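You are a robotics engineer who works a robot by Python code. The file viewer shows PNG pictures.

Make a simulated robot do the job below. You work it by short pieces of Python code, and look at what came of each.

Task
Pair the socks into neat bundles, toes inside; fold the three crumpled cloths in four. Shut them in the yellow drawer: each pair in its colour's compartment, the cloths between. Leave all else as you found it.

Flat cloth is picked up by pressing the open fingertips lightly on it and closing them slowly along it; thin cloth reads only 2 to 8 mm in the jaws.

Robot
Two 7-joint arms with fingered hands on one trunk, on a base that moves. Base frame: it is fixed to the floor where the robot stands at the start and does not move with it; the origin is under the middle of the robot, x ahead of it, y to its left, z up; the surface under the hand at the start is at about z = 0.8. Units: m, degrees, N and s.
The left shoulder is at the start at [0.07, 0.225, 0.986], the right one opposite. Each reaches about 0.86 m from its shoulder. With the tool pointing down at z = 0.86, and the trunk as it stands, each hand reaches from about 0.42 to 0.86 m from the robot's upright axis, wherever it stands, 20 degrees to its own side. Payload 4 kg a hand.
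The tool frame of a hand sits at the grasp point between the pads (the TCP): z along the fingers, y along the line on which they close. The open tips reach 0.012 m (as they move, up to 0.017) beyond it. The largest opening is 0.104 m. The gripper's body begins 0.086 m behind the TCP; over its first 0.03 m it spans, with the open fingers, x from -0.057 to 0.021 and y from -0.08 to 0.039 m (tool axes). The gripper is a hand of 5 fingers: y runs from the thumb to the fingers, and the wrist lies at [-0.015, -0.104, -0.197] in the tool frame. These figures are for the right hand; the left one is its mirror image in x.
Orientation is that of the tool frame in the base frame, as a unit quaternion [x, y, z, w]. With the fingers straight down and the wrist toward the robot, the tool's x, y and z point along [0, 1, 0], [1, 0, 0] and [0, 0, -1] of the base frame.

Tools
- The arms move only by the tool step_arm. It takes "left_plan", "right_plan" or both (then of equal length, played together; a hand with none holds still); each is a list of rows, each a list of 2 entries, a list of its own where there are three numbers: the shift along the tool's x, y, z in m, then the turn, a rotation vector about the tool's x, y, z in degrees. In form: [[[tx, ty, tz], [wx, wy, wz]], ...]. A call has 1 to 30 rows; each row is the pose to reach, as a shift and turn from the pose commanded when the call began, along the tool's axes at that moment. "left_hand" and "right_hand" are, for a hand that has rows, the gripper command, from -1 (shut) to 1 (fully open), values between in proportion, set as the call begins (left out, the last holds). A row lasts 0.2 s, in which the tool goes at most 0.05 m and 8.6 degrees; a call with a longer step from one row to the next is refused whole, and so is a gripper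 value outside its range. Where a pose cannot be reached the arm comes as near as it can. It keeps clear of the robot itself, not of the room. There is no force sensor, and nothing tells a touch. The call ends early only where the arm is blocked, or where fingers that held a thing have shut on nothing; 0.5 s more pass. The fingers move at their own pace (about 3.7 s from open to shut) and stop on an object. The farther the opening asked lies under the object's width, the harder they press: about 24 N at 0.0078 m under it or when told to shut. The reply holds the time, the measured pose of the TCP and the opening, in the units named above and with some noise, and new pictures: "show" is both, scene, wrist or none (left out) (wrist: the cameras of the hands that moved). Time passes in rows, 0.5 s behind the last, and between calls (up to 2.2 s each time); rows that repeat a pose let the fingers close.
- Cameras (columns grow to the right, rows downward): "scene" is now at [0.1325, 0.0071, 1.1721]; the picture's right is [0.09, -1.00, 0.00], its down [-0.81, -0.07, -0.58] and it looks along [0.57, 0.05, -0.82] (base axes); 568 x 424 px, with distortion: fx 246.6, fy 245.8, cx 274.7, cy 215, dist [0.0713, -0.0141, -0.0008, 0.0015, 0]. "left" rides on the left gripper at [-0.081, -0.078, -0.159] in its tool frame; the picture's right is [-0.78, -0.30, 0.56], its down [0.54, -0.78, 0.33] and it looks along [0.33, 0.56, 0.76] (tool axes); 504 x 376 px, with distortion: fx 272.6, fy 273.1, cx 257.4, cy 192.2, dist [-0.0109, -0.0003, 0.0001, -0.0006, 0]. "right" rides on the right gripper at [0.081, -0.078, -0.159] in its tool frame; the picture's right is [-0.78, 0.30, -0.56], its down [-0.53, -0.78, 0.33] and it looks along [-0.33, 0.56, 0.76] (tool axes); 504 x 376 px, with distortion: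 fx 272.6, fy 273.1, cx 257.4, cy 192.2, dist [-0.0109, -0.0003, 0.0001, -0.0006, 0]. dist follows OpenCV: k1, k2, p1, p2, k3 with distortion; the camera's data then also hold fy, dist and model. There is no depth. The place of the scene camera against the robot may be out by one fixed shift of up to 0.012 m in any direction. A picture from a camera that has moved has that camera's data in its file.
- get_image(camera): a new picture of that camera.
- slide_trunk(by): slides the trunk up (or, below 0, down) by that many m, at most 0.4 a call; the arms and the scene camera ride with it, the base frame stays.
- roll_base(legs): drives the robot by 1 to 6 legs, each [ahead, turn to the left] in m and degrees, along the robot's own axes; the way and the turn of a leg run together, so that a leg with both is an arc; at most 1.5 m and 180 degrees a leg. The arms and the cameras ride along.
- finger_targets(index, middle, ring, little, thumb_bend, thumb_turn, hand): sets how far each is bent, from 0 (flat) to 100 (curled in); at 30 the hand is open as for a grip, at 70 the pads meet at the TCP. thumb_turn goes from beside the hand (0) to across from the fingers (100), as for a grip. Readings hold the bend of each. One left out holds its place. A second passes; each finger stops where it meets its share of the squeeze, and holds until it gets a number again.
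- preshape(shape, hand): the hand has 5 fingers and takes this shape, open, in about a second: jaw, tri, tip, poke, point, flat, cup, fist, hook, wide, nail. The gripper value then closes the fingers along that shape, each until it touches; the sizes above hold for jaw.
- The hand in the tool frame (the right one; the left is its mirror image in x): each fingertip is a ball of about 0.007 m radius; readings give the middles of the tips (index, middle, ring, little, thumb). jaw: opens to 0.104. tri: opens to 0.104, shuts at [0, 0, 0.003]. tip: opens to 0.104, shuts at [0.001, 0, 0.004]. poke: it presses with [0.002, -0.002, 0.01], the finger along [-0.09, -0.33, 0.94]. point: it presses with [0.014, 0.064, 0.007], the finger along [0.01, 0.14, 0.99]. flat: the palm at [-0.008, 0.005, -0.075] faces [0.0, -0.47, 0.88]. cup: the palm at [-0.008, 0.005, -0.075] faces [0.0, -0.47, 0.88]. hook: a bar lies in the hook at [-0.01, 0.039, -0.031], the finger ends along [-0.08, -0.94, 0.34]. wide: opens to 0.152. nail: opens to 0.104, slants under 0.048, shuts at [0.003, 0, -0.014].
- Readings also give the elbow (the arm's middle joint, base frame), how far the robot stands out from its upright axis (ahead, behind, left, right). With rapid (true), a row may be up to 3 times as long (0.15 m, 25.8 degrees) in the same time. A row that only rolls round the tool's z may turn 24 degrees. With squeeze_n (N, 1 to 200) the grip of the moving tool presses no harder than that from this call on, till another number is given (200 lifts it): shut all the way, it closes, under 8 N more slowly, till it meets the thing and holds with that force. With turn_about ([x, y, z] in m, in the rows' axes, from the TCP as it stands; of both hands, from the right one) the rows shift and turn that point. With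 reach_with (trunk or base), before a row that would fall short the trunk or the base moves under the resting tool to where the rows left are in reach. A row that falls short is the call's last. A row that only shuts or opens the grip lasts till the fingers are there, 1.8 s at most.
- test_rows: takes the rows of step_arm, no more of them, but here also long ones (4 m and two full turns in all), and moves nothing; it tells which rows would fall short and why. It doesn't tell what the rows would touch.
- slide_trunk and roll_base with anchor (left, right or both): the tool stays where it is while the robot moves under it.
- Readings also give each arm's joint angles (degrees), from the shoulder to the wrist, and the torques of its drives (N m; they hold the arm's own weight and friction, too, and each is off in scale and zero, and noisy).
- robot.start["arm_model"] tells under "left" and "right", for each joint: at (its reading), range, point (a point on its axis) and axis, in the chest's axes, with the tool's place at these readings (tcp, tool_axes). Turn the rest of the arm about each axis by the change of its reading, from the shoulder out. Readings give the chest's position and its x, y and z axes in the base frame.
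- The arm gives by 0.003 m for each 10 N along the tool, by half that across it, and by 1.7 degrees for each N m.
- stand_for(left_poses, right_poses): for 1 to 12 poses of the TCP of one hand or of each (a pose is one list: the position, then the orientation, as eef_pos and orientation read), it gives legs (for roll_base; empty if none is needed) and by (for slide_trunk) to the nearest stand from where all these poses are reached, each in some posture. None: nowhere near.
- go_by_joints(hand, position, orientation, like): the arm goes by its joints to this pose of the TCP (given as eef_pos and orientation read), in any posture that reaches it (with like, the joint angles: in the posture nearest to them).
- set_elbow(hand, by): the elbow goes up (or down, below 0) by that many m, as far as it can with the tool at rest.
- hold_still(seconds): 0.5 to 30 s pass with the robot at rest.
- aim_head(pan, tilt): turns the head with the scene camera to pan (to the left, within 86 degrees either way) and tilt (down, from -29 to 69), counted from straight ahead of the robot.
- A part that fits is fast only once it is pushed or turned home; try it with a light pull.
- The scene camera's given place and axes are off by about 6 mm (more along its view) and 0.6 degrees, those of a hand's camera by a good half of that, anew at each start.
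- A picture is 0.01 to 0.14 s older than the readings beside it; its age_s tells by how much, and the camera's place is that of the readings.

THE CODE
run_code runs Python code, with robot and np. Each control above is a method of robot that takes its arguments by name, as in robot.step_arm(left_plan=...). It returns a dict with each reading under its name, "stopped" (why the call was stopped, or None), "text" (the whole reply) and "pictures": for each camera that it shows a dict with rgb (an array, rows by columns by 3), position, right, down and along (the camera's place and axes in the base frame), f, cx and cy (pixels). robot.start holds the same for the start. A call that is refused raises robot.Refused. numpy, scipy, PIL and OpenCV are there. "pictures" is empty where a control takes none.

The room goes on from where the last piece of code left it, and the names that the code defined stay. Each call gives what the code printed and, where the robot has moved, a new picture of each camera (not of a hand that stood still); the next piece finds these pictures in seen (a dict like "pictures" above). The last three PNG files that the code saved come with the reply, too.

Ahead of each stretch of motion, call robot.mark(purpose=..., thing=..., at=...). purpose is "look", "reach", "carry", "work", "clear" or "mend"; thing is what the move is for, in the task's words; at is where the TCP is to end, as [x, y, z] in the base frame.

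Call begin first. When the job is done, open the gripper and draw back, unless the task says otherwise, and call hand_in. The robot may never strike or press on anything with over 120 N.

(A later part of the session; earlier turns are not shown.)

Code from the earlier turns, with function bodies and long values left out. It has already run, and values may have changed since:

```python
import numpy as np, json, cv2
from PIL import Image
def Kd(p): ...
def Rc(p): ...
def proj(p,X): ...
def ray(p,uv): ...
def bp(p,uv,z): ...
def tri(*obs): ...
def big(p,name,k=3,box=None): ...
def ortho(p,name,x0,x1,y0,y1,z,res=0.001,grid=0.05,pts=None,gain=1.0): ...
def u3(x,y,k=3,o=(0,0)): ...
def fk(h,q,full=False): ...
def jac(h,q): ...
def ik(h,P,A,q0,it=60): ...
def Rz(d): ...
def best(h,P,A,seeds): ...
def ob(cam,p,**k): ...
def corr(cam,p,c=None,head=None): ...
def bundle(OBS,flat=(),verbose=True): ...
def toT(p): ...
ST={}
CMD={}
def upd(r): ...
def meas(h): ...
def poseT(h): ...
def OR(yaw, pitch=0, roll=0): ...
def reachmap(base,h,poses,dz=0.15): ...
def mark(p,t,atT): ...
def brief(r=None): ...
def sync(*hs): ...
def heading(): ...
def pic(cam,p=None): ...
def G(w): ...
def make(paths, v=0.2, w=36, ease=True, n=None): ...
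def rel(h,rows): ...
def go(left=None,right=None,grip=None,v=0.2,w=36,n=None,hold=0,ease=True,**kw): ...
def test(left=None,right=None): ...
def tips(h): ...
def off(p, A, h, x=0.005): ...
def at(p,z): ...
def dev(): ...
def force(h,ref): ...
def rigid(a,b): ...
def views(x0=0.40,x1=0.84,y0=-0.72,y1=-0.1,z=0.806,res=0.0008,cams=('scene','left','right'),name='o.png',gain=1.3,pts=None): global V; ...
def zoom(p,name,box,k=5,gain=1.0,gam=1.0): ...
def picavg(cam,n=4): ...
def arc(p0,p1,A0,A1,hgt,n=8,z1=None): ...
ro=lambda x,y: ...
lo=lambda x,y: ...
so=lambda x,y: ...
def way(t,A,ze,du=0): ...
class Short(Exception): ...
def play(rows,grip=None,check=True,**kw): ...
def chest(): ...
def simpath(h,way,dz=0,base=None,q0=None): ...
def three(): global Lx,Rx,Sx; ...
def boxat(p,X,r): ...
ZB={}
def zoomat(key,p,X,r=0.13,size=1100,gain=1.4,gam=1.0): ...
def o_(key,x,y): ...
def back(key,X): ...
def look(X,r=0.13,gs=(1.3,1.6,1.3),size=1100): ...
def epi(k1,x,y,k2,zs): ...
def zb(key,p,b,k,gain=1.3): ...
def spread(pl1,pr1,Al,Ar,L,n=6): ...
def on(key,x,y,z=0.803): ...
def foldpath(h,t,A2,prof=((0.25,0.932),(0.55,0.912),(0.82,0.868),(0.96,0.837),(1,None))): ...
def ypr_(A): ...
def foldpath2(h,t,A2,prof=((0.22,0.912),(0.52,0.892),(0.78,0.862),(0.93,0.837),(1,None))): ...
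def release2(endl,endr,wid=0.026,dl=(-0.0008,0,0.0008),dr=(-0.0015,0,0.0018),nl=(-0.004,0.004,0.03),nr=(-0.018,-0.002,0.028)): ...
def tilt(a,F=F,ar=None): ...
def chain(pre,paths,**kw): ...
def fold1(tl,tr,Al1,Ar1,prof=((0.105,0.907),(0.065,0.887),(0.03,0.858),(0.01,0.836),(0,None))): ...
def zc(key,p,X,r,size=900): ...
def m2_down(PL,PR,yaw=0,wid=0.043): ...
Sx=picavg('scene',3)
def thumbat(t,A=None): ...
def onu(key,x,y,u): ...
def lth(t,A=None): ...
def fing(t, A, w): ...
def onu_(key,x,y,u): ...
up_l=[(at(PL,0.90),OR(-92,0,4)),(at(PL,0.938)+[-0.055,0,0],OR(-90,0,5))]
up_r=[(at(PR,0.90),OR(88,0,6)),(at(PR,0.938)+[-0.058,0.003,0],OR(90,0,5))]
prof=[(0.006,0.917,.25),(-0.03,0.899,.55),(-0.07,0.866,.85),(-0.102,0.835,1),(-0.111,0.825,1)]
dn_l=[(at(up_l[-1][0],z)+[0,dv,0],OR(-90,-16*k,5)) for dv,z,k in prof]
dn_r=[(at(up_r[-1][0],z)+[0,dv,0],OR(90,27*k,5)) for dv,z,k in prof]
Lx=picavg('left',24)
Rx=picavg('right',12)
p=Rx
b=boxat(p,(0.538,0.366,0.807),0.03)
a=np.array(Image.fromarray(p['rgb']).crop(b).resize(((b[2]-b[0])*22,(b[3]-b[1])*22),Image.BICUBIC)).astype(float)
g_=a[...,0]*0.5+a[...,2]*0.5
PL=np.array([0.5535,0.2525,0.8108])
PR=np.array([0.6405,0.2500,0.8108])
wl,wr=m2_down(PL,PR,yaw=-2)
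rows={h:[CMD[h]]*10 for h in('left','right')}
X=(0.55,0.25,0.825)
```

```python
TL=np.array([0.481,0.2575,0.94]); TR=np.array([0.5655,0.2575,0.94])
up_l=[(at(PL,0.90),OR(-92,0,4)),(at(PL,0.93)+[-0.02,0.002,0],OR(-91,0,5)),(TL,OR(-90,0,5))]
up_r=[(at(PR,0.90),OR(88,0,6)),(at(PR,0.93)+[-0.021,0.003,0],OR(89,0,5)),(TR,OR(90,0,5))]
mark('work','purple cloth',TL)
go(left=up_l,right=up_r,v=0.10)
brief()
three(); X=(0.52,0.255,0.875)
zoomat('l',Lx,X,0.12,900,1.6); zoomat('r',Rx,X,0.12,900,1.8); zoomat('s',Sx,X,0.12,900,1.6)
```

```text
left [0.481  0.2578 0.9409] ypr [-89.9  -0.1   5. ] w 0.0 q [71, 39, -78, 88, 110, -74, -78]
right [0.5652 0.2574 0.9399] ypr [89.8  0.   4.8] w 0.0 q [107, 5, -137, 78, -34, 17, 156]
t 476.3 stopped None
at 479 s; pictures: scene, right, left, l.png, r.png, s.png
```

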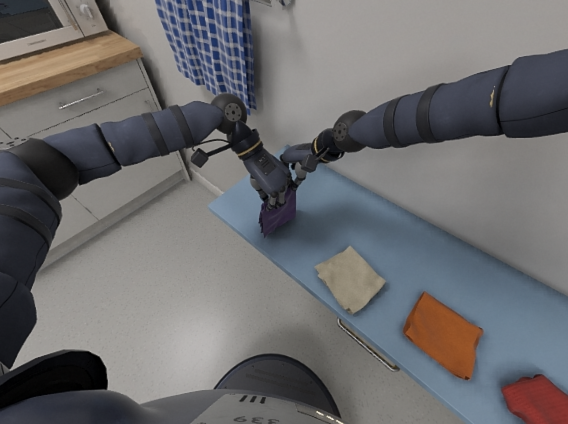

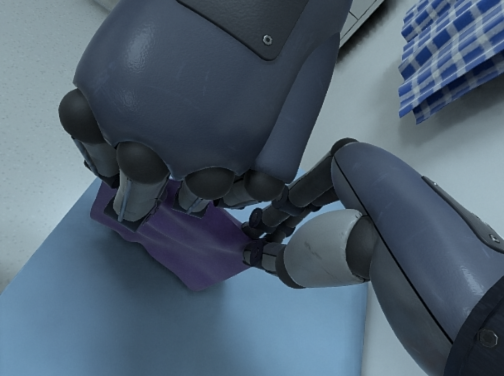

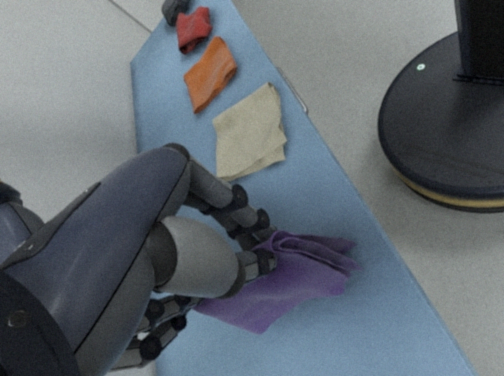

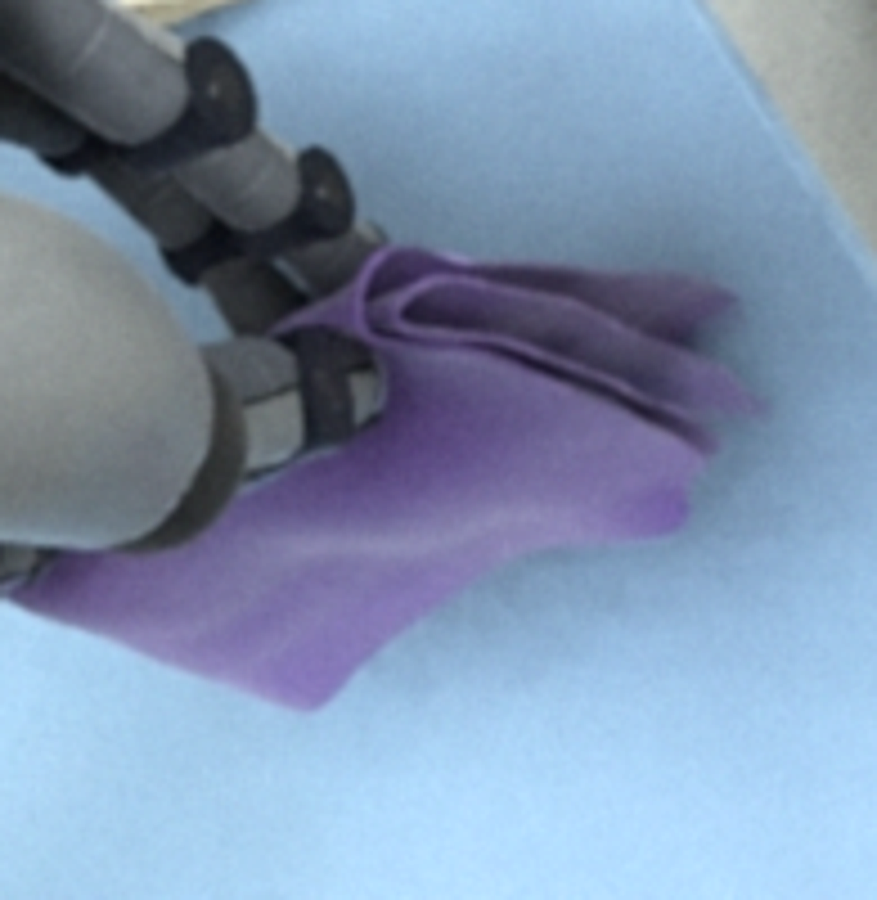

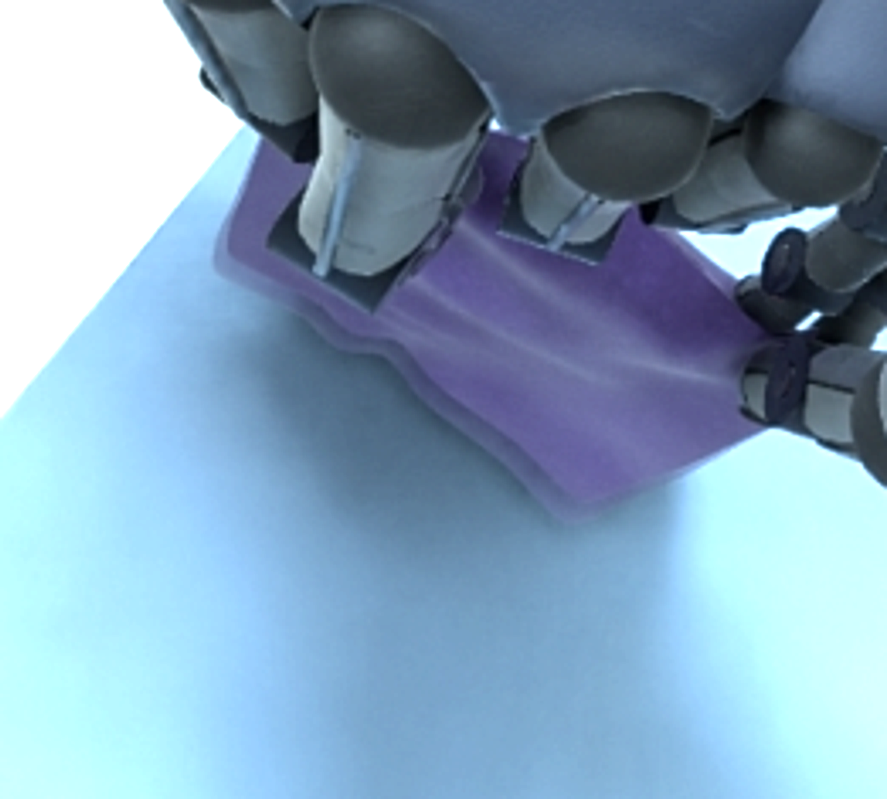

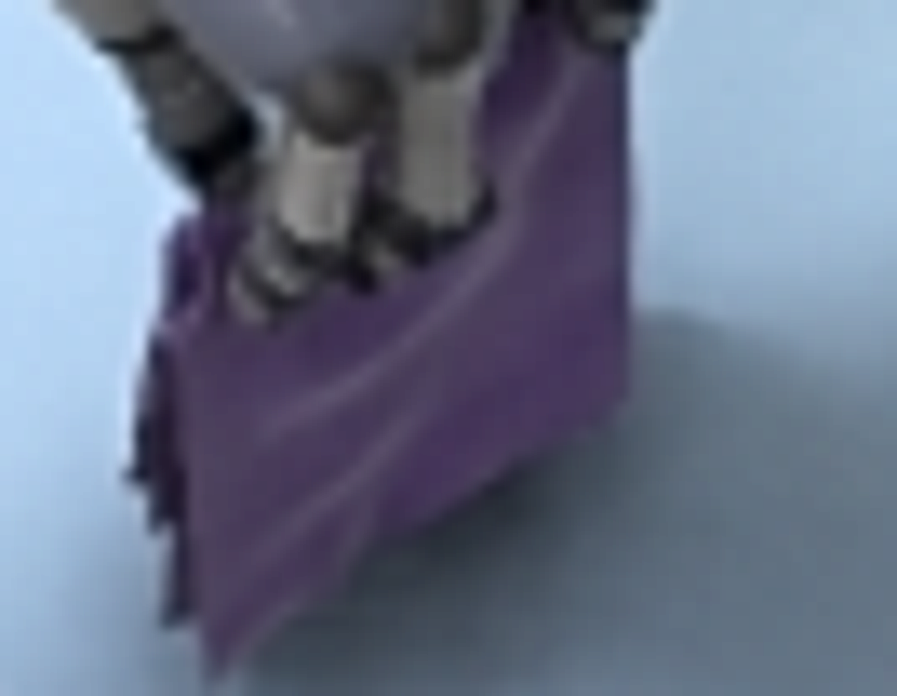

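```python
pl,Al=CMD['left']; pr,Ar=CMD['right']
prof=[(-0.003,0.926,.2),(-0.034,0.902,.55),(-0.073,0.867,.85),(-0.104,0.835,1),(-0.112,0.825,1)]
wl=[(at(pl,z)+[0,dv,0],OR(-90,-16*k,5)) for dv,z,k in prof]
wr=[(at(pr,z)+[0,dv,0],OR(90,27*k,5)) for dv,z,k in prof]
mark('work','purple cloth',wl[-1][0])
go(left=wl,right=wr,v=0.075,w=24)
brief()
three(); X=(0.52,0.2,0.81)
zoomat('l',Lx,X,0.12,900,1.6); zoomat('s',Sx,X,0.12,900,1.6)
```

```text
left [0.4808 0.1461 0.8256] ypr [-90.  -15.8   5. ] w 0.0 q [66, 23, -92, 93, 81, -63, -54]
right [0.5655 0.1454 0.8249] ypr [90.  26.8  5. ] w 0.0 q [53, 41, -89, 90, -53, 10, 115]
t 482.0 stopped None
at 482 s; pictures: scene, right, left, l.png, s.png
```

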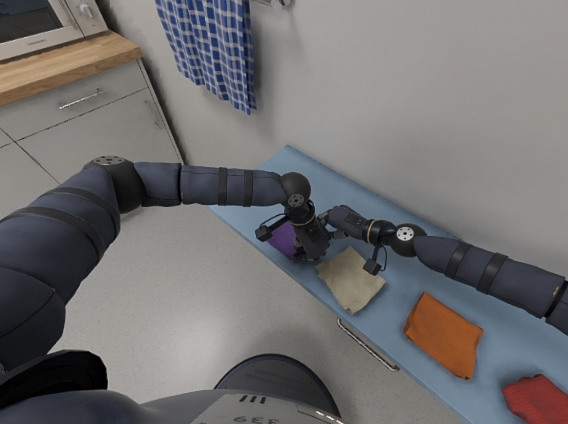

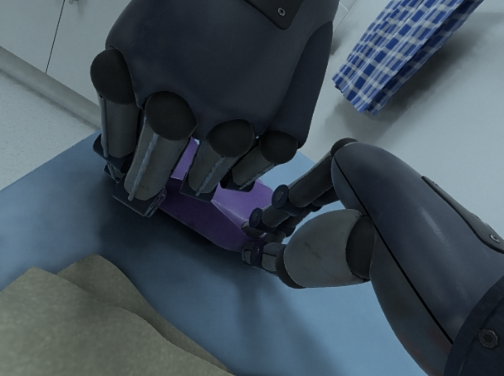

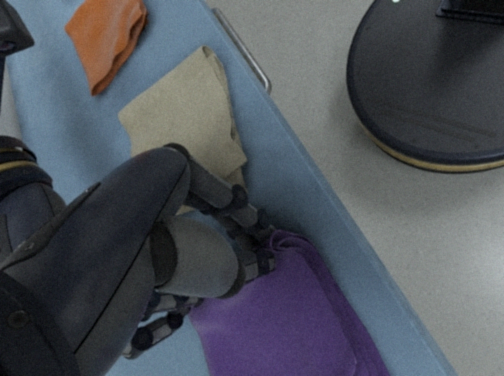

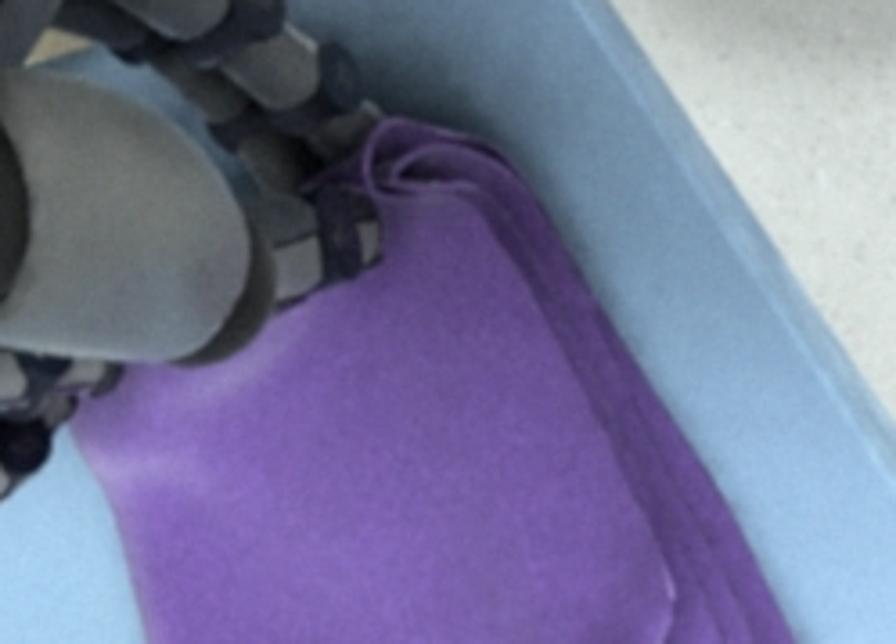

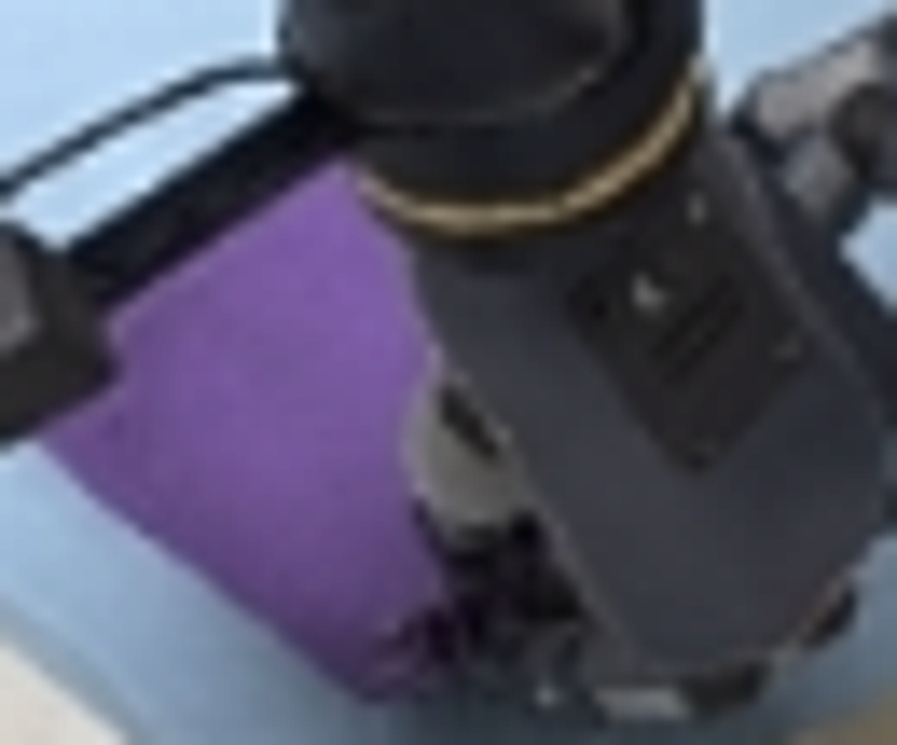

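```python
pl,Al=CMD['left']; pr,Ar=CMD['right']
pre={'left':[(pl+np.array([0,-0.002,0.001])*k,Al) for k in range(1,5)],'right':[(pr+np.array([0,-0.002,0.001])*k,Ar) for k in range(1,5)]}
paths={'left':[(pl+[-0.002,-0.012,0.03],Al),((0.455,0.19,0.89),OR(-68,2,3)),((0.425,0.275,0.915),OR(-40,18,0))],
       'right':[(pr+[0.002,-0.012,0.03],Ar),((0.555,0.125,0.89),OR(78,26,5)),((0.515,0.11,0.915),OR(58,26,5))]}
rows=chain(pre,paths)
mark('clear','purple cloth',paths['left'][-1][0])
play(rows,{'left':0.03,'right':0.03})
brief()
views(0.42,0.64,0.07,0.33,0.808,0.0004)
three(); zc('l',Lx,(0.47,0.255,0.81),0.05); zc('r',Rx,(0.47,0.255,0.81),0.05)
```

```text
left [0.4257 0.276  0.9158] ypr [-40.   18.2   0. ] w 0.0301 q [50, 64, -73, 112, 105, -31, -46]
right [0.5149 0.1096 0.9142] ypr [58.2 25.8  4.9] w 0.0301 q [84, 40, -126, 128, -15, -56, 111]
t 485.5 stopped None
at 485 s; pictures: scene, right, left, o.png, l.png, r.png
```

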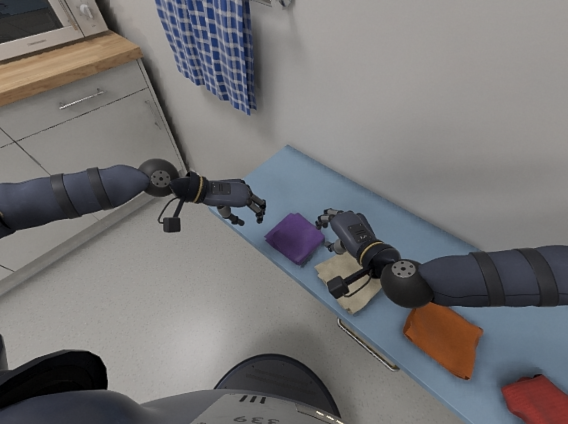

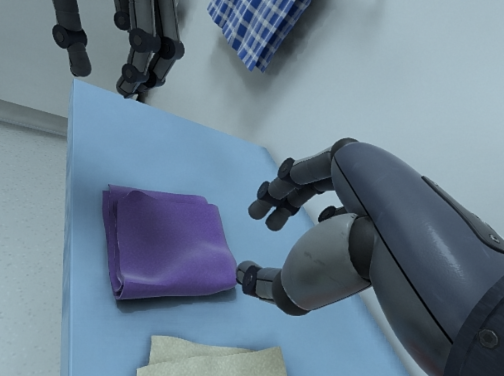

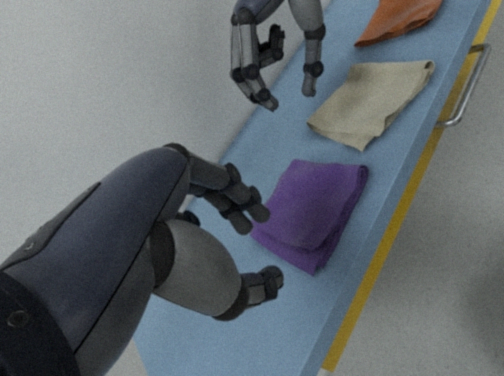

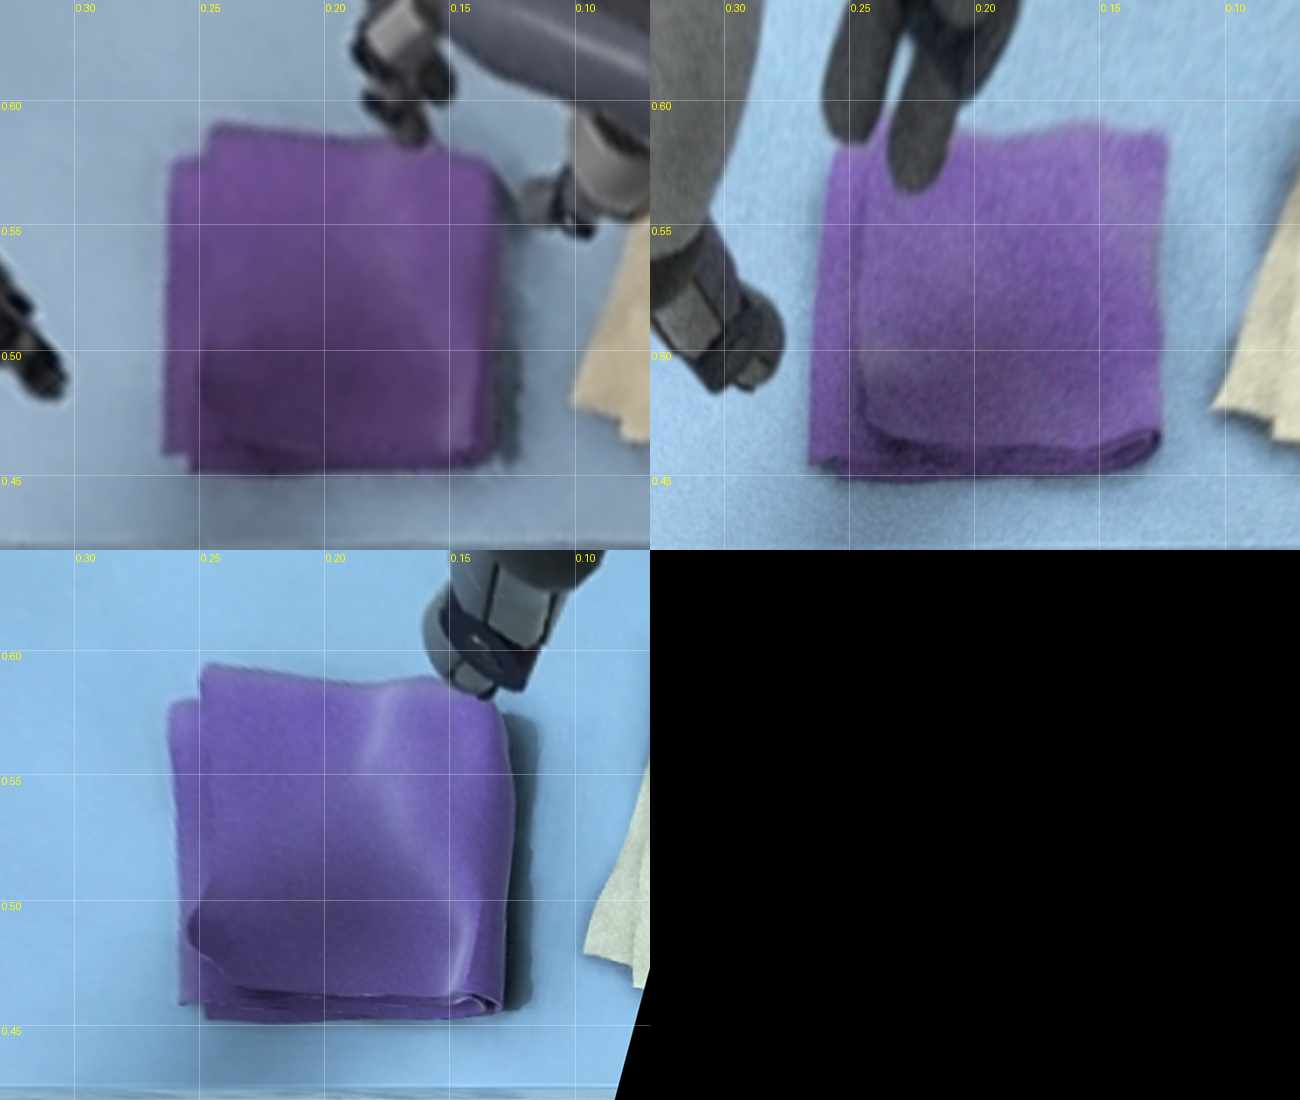

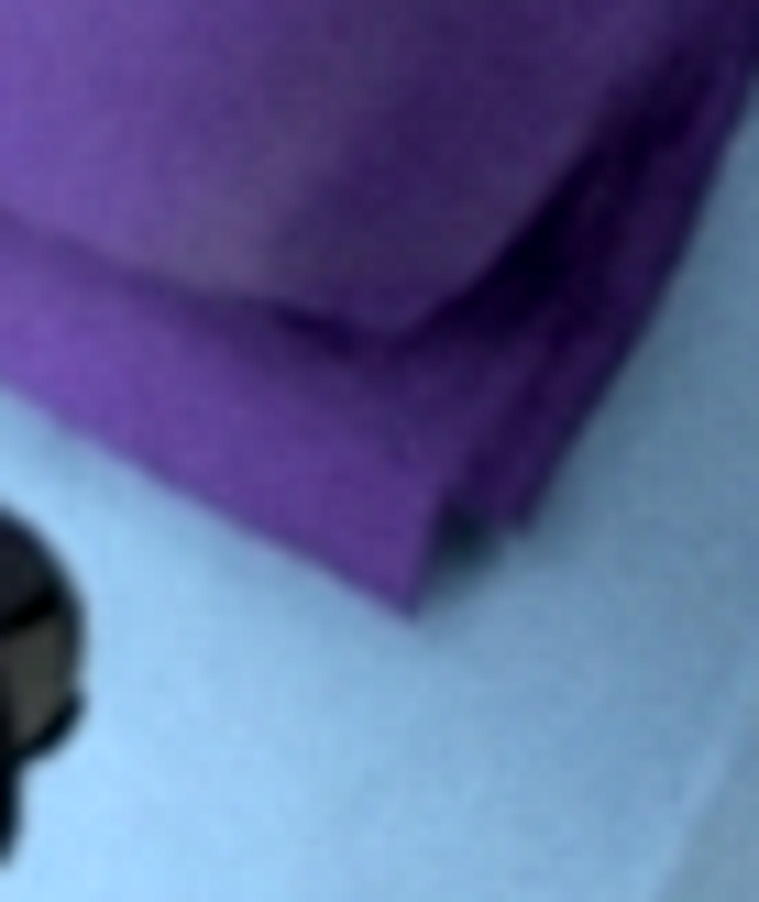

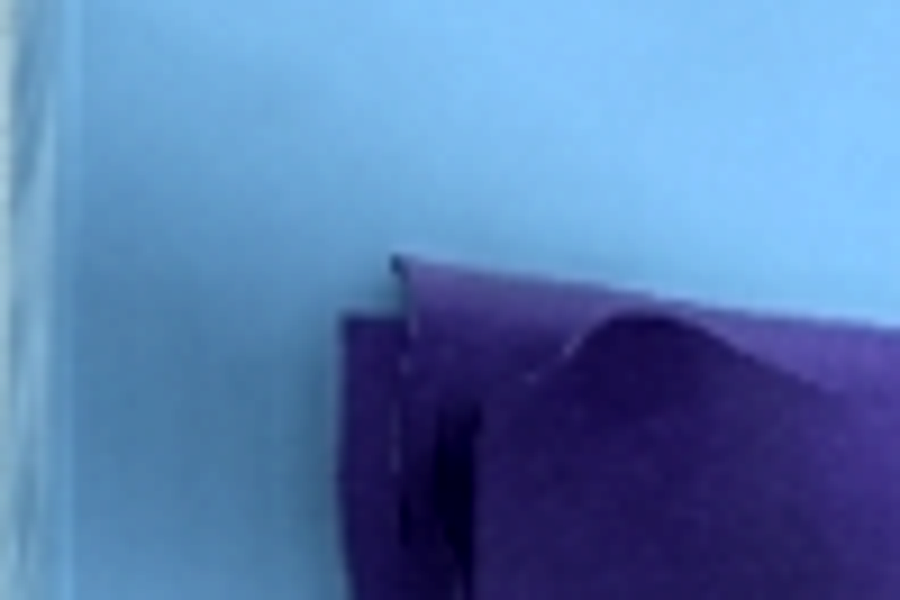

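```python
Lx=picavg('left',10); Sx=picavg('scene',5)
zb('l',Lx,(410,20,504,150),8,1.5); zb('s',Sx,(322,300,420,390),10,1.4)
print(Lx['position'],Sx['position'])
```

```text
[0.27755397 0.29323633 1.04283221] [0.20747585 0.00464867 1.42529097]
at 485 s; pictures: l.png, s.png
```

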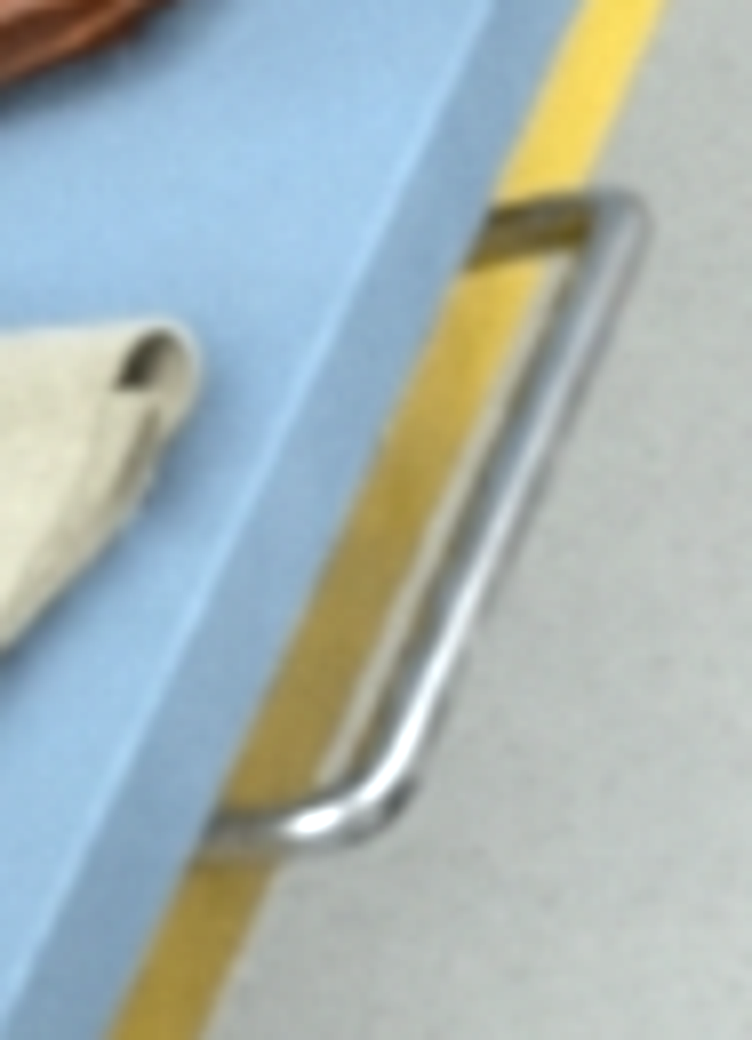

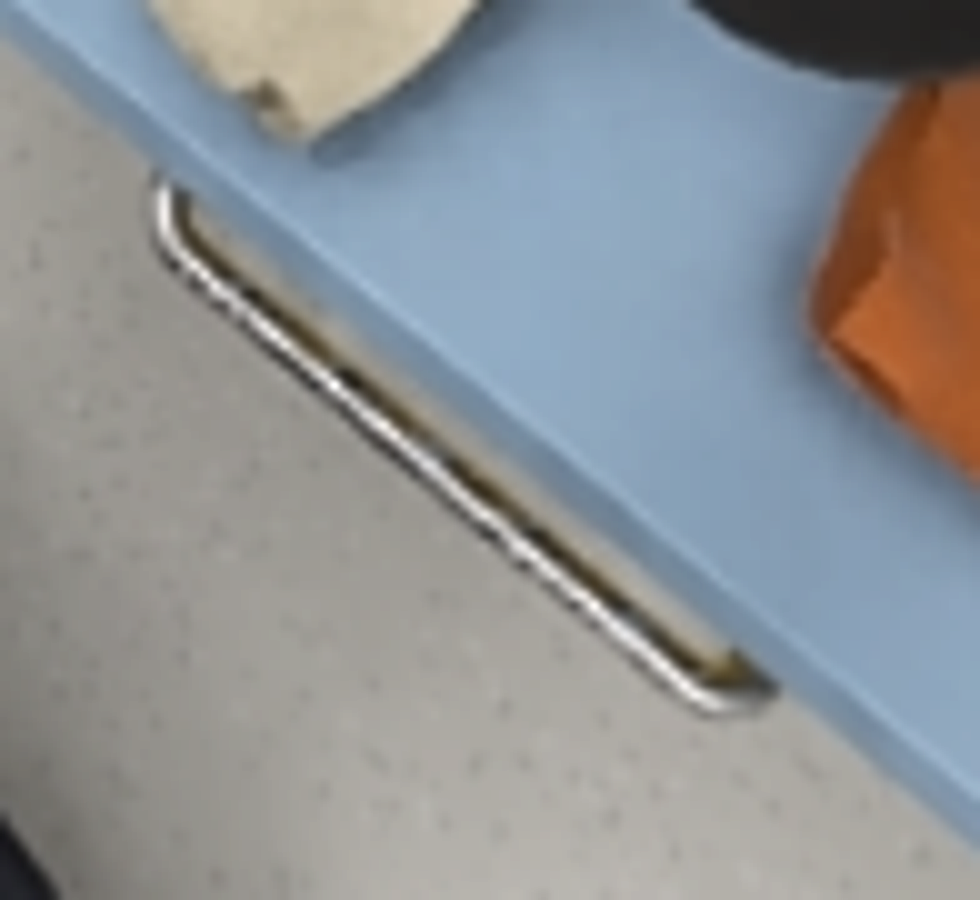

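```python
print('left bend',tri(o_('l',375,805),o_('s',172,238)))
print('right bend',tri(o_('l',622,210),o_('s',720,697)))
# bar line as intersection of two planes
def plane(key,a,b):
    p,u1=o_(key,*a); _,u2=o_(key,*b); n=np.cross(ray(p,u1)[0],ray(p,u2)[0]); n/=np.linalg.norm(n); return n,n@p['position']
n1,d1=plane('l',(420,700),(590,300)); n2,d2=plane('s',(250,315),(640,635))
for v_ in(-0.04,-0.10,-0.16):
    print(np.linalg.solve(np.array([n1,n2,[0,1,0]]),[d1,d2,v_]).round(4))
# drawer front's lower edge
for u_ in (0.44,0.45,0.46,0.47): print(u_,onu('l',205,1035,u_).round(3),onu('l',665,5,u_).round(3))
print(ST.keys() if hasattr(ST,'keys') else '')
print(ST.get('text','')[:1800])
```

```text
left bend (array([ 0.4328, -0.0272,  0.7163]), [0.0, 0.0])
right bend (array([ 0.4334, -0.1756,  0.7206]), [0.0007, 0.0007])
[ 0.4247 -0.04    0.7342]
[ 0.4269 -0.1     0.7314]
[ 0.4291 -0.16    0.7287]
0.44 [0.44  0.03  0.722] [ 0.44  -0.231  0.726]
0.45 [0.45  0.013 0.702] [ 0.45  -0.263  0.707]
0.46 [ 0.46  -0.003  0.682] [ 0.46  -0.296  0.688]
0.47 [ 0.47  -0.019  0.663] [ 0.47  -0.328  0.668]
dict_keys(['stopped', 'time', 'left_eef_pos', 'left_orientation', 'left_gripper_width', 'left_shape', 'left_bend', 'left_fingertips', 'left_joint angles', 'left_joint torques', 'left_elbow', 'right_eef_pos', 'right_orientation', 'right_gripper_width', 'right_shape', 'right_bend', 'right_fingertips', 'right_joint angles', 'right_joint torques', 'right_elbow', 'trunk travel left (down, up)', 'robot x, y, heading', 'stands out', 'chest position', 'chest axes', 'head pan, tilt', "left joints allow a turn about the tool's z of", "right joints allow a turn about the tool's z of", 'right hand out of reach, approached as far as the arm can'])
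at 485 s; pictures: none, as the robot has not moved
```

```python
print(robot.start['stands out'], ST['stands out'], ST['trunk travel left (down, up)'])
am=robot.start['arm_model']['right']; print([j['range'] for j in am['joints']] if 'joints' in am else am.keys())
WH=[((0.36,-0.13,0.80),OR(20,55,0)),((0.37,-0.125,0.72),OR(12,82,0)),((0.443,-0.115,0.719),OR(12,82,0)),((0.30,-0.115,0.719),OR(12,82,0)),((0.17,-0.115,0.719),OR(12,82,0)),
    ((0.2,-0.2,0.86),OR(10,40,0)),((0.53,-0.55,0.82),OR(-25,9,0)),((0.33,-0.38,0.71),OR(0,20,0)),((0.33,0.16,0.71),OR(40,20,0)),((0.41,0.15,0.79),OR(25,50,0)),((0.38,-0.15,0.84),OR(25,15,0)),((0.28,-0.15,0.70),OR(25,20,0))]
for ub,dz in[(-0.15,-0.125),(-0.15,-0.17),(-0.12,-0.125)]:
    print(ub,dz)
    for e in simpath('right',WH,dz=dz,base=(ub,-0.08,0)): print('  ',e)
```

```text
[0.65, 0.27, 0.59, 0.48] [0.52, 0.27, 0.59, 0.5] [-0.73, 0.21]
dict_keys(['at', 'range', 'point', 'axis', 'slides', 'tcp', 'tool_axes'])
-0.15 -0.125
   (0, [66, 36, -122, 115, -50, -79, 120])
   (0, [45, 17, -120, 72, -74, -101, 137])
   (0, [47, 11, -117, 57, -71, -93, 146])
   (0, [41, 18, -123, 80, -78, -107, 129])
   (0, [28, 21, -122, 88, -95, -113, 116])
   (42, [10, 50, -81, 142, -67, -77, 85])
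   (0, [58, 55, -58, 74, 38, -55, 50])
   (0, [20, 69, -62, 119, -14, -47, 90])
   (0, [42, -4, -81, 79, -3, -50, 55])
   (0, [34, -7, -72, 74, -54, -46, 85])
   (0, [46, 39, -59, 120, 25, -67, 45])
   (0, [18, 43, -65, 122, -13, -51, 60])
-0.15 -0.17
   (0, [72, 38, -121, 122, -45, -79, 116])
   (0, [50, 21, -121, 84, -73, -101, 131])
   (0, [53, 16, -118, 70, -69, -93, 139])
   (0, [47, 21, -124, 91, -78, -108, 123])
   (0, [32, 23, -124, 99, -96, -113, 108])
   (72, [-1, 42, -69, 142, -73, -73, 78])
   (0, [53, 52, -42, 77, 35, -65, 42])
   (0, [9, 69, -43, 125, -4, -49, 77])
   (0, [38, -6, -71, 85, -1, -56, 43])
   (0, [31, -9, -65, 81, -49, -45, 70])
   (0, [41, 33, -45, 122, 28, -77, 35])
   (0, [11, 39, -52, 129, -4, -57, 46])
-0.12 -0.125
   (0, [65, 36, -124, 119, -52, -83, 118])
   (0, [44, 18, -122, 76, -76, -104, 134])
   (0, [46, 14, -119, 63, -71, -96, 142])
   (0, [40, 18, -125, 83, -80, -111, 126])
   (0, [23, 22, -121, 89, -100, -113, 114])
   (48, [-4, 48, -76, 142, -78, -74, 85])
   (0, [49, 58, -49, 82, 35, -59, 51])
   (0, [8, 70, -52, 123, -18, -47, 90])
   (0, [34, -5, -76, 84, -8, -53, 50])
   (0, [27, -7, -69, 79, -57, -46, 79])
   (0, [36, 37, -51, 126, 22, -72, 41])
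   (0, [7, 41, -58, 126, -16, -51, 54])
at 485 s; pictures: none, as the robot has not moved
```

```python
mark('reach','yellow drawer',(0.305,-0.118,0.79))
upd(robot.roll_base(legs=[[0,-29.0],[-0.25,0]])); sync()
print(chest()); brief()
assert poseT('right')[0][0]<0.345 and poseT('left')[0][0]<0.345
upd(robot.slide_trunk(by=-0.125)); sync()
upd(robot.aim_head(pan=0,tilt=47))
print(chest()); brief()
three()
X=(0.44,-0.10,0.72)
zoomat('s',Sx,X,0.14,1000,1.5); zoomat('r',Rx,X,0.11,1000,1.7); zoomat('l',Lx,X,0.12,1000,1.5)
```

```text
(array([-0.15926286, -0.08613619,  1.2353    ]), np.float64(1.6263767564971658))
left [0.2963 0.0771 0.917 ] ypr [-67.8  18.3   0.3] w 0.0298 q [50, 64, -73, 112, 104, -31, -46]
right [ 0.299  -0.1111  0.9165] ypr [30.2 26.   4.8] w 0.0301 q [84, 40, -126, 128, -15, -57, 111]
t 488.5 stopped None
(array([-0.15572194, -0.08598825,  1.1103    ]), np.float64(1.6318947902084044))
left [0.2987 0.0771 0.7905] ypr [-67.6  18.2  -0. ] w 0.0298 q [50, 64, -73, 112, 105, -31, -46]
right [ 0.3009 -0.1109  0.7903] ypr [30.2 25.8  5. ] w 0.0301 q [84, 40, -126, 128, -15, -57, 111]
t 491.7 stopped None
at 492 s; pictures: scene, right, left, s.png, r.png, l.png
```

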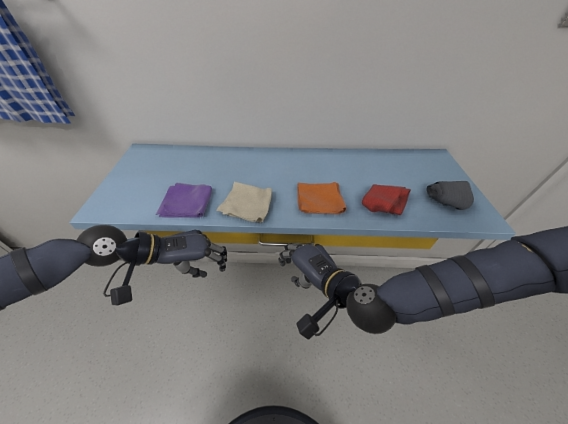

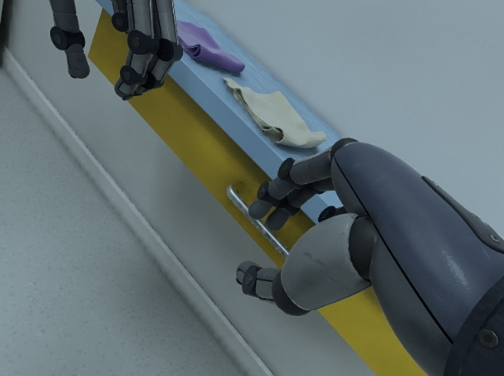

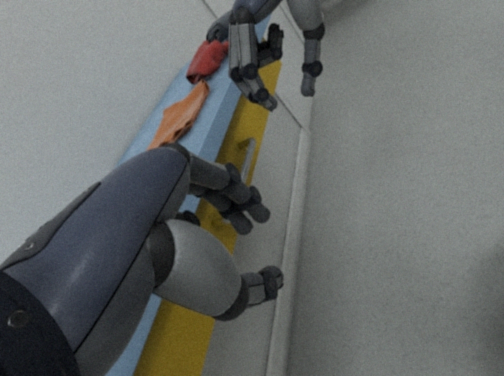

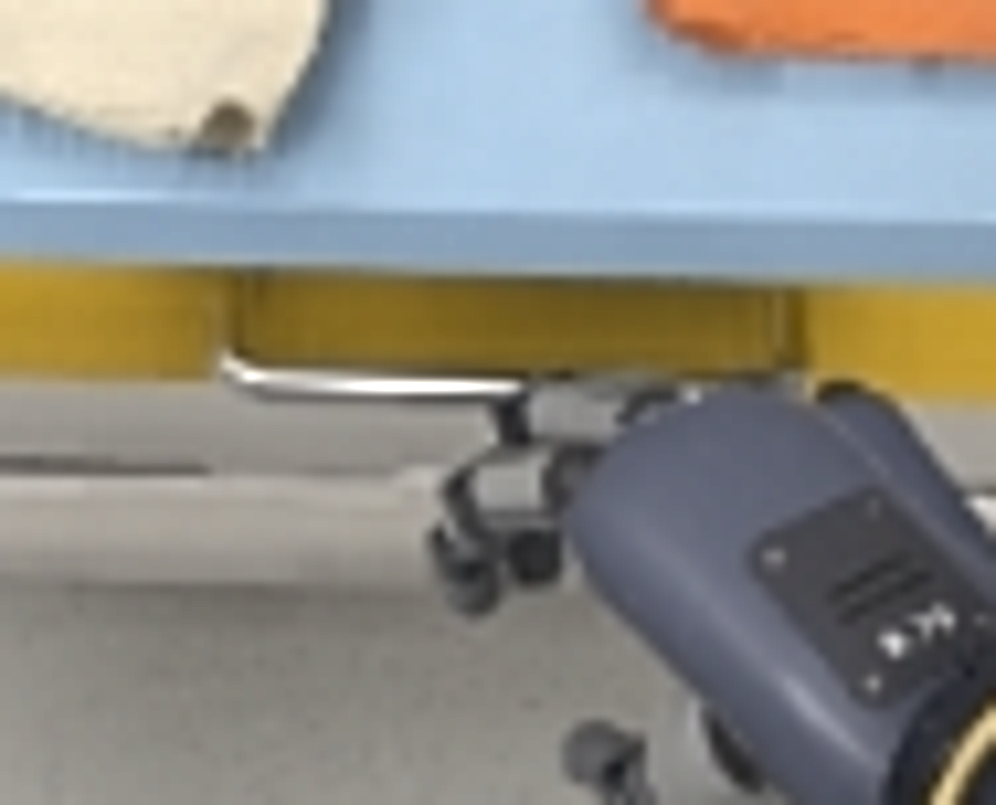

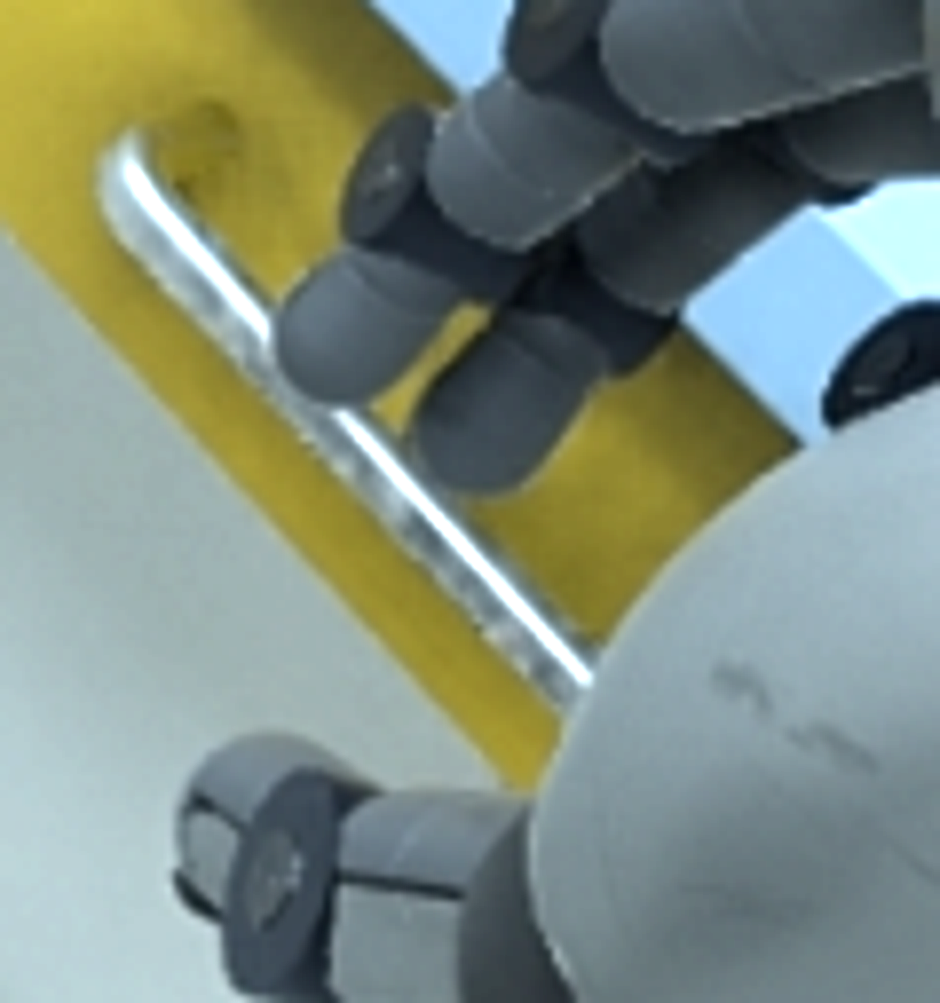

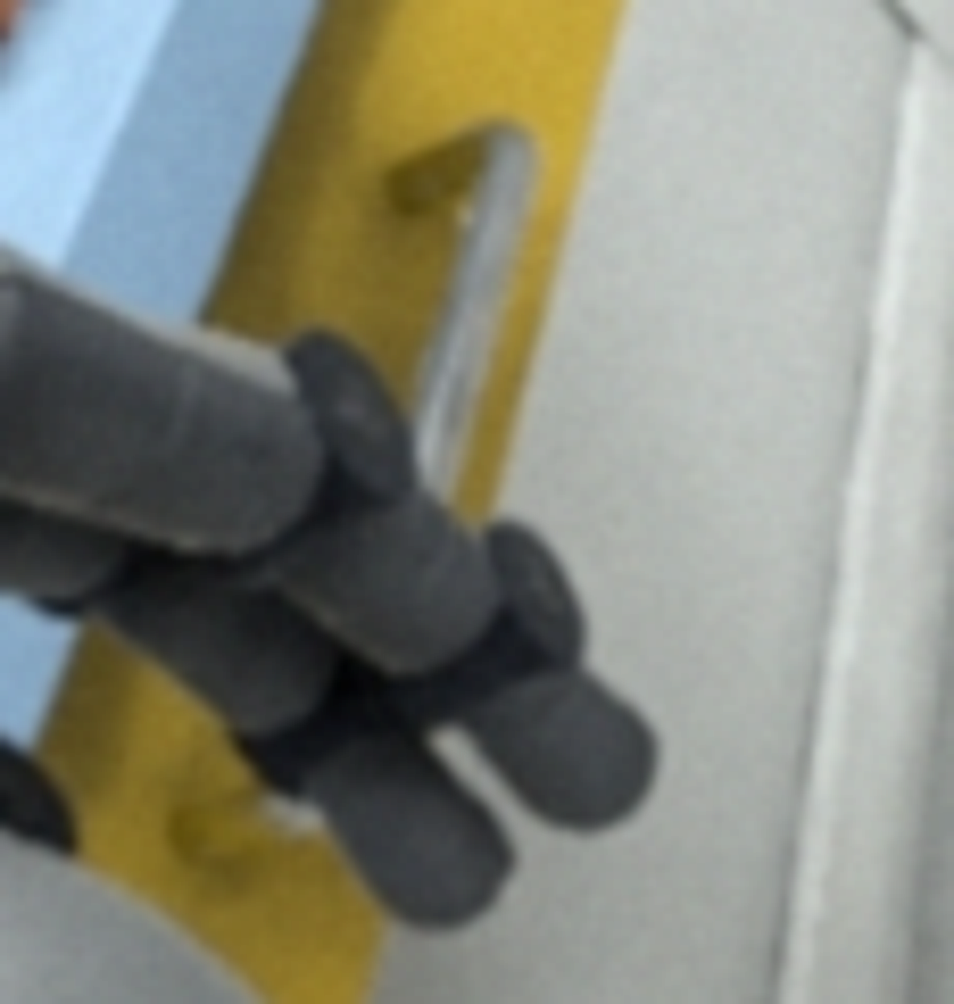

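```python
def line(pl1,pl2,vs=(-0.05,-0.10,-0.15)):
    return [np.linalg.solve(np.array([pl1[0],pl2[0],[0,1,0]]),[pl1[1],pl2[1],v_]).round(4).tolist() for v_ in vs]
br=plane('r',(180,265),(570,690)); bs=plane('s',(290,381),(500,387)); bl=plane('l',(505,190),(440,460))
print('bar',line(br,bs),line(bl,bs))
print('left bend',tri(o_('r',122,185),o_('s',238,378)))
print('left foot',tri(o_('r',212,135),o_('l',200,835)))
print('front lower edge',line(plane('r',(0,232),(515,790)),plane('s',(10,376),(960,402))))
print('counter lower edge',line(plane('r',(365,0),(802,445)),plane('s',(10,262),(980,286))))
print('counter top edge',line(plane('r',(815,210),(900,290)),plane('s',(10,195),(980,219))),[on('s',x,y,0.801).round(4).tolist() for x,y in[(10,195),(980,219)]])
```

```text
bar [[0.4354, -0.05, 0.7128], [0.4359, -0.1, 0.7121], [0.4363, -0.15, 0.7113]] [[0.4393, -0.05, 0.7076], [0.4343, -0.1, 0.7142], [0.4293, -0.15, 0.7209]]
left bend (array([ 0.4356, -0.0263,  0.7144]), [0.0013, 0.0013])
left foot (array([ 0.4723, -0.0233,  0.7125]), [0.0004, 0.0004])
front lower edge [[0.4695, -0.05, 0.6656], [0.469, -0.1, 0.6663], [0.4685, -0.15, 0.6669]]
counter lower edge [[0.4264, -0.05, 0.7748], [0.4268, -0.1, 0.7745], [0.4271, -0.15, 0.7742]]
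counter top edge [[0.4298, -0.05, 0.798], [0.4285, -0.1, 0.7997], [0.4272, -0.15, 0.8014]] [[0.4271, 0.0296, 0.801], [0.4276, -0.2184, 0.801]]
at 492 s; pictures: none, as the robot has not moved
```

```python
AH=OR(8,85,0); PH=np.array([0.4455,-0.108,0.7125])
wr=[((0.345,-0.118,0.735),OR(15,65,1)),((0.385,-0.115,0.7145),AH),(PH,AH)]
wl=[((0.325,0.11,0.86),OR(-58,20,0)),((0.345,0.135,0.905),OR(-50,22,0)),((0.35,0.14,0.91),OR(-48,22,0))]
test(left=wl,right=wr)
mark('reach','yellow drawer',PH)
upd(robot.preshape(shape='jaw',hand='right'))
rows=make({'left':[x for x in wl[:2]],'right':wr[:2]},0.12,26,True,None); print(len(rows['right']))
rows=chain(rows,{'left':wl[2:],'right':wr[2:]},v=0.06); print(len(rows['right']))
play(rows,{'right':0.036})
brief(); print(tips('right').round(4))
three(); X=(0.44,-0.10,0.72)
zoomat('r',Rx,X,0.08,1000,1.7); zoomat('l',Lx,X,0.1,1000,1.5)
```

```text
every row is in reach
left fingertips at the last pose, as now bent (base frame): [[0.32, 0.201, 0.914], [0.329, 0.216, 0.914], [0.297, 0.257, 0.959], [0.301, 0.268, 0.964], [0.289, 0.232, 0.898]]
right fingertips at the last pose, as now bent (base frame): [[0.462, 0.014, 0.733], [0.468, -0.003, 0.733], [0.417, -0.041, 0.71], [0.415, -0.055, 0.709], [0.46, 0.003, 0.689]]
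14
21
left [0.3506 0.1397 0.9092] ypr [-47.9  21.8  -0.1] w 0.0298 q [60, 74, -67, 117, 96, -31, -17]
right [ 0.446  -0.1083  0.712 ] ypr [ 8.3 85.  -0.3] w 0.0358 q [40, 7, -106, 46, -78, -92, 146]
t 497.2 stopped None
[[ 0.4515 -0.1012  0.7362]
 [ 0.4537 -0.1179  0.7365]
 [ 0.4517 -0.135   0.738 ]
 [ 0.4416 -0.1512  0.7409]
 [ 0.4461 -0.1077  0.6864]]
at 497 s; pictures: scene, right, left, r.png, l.png
```

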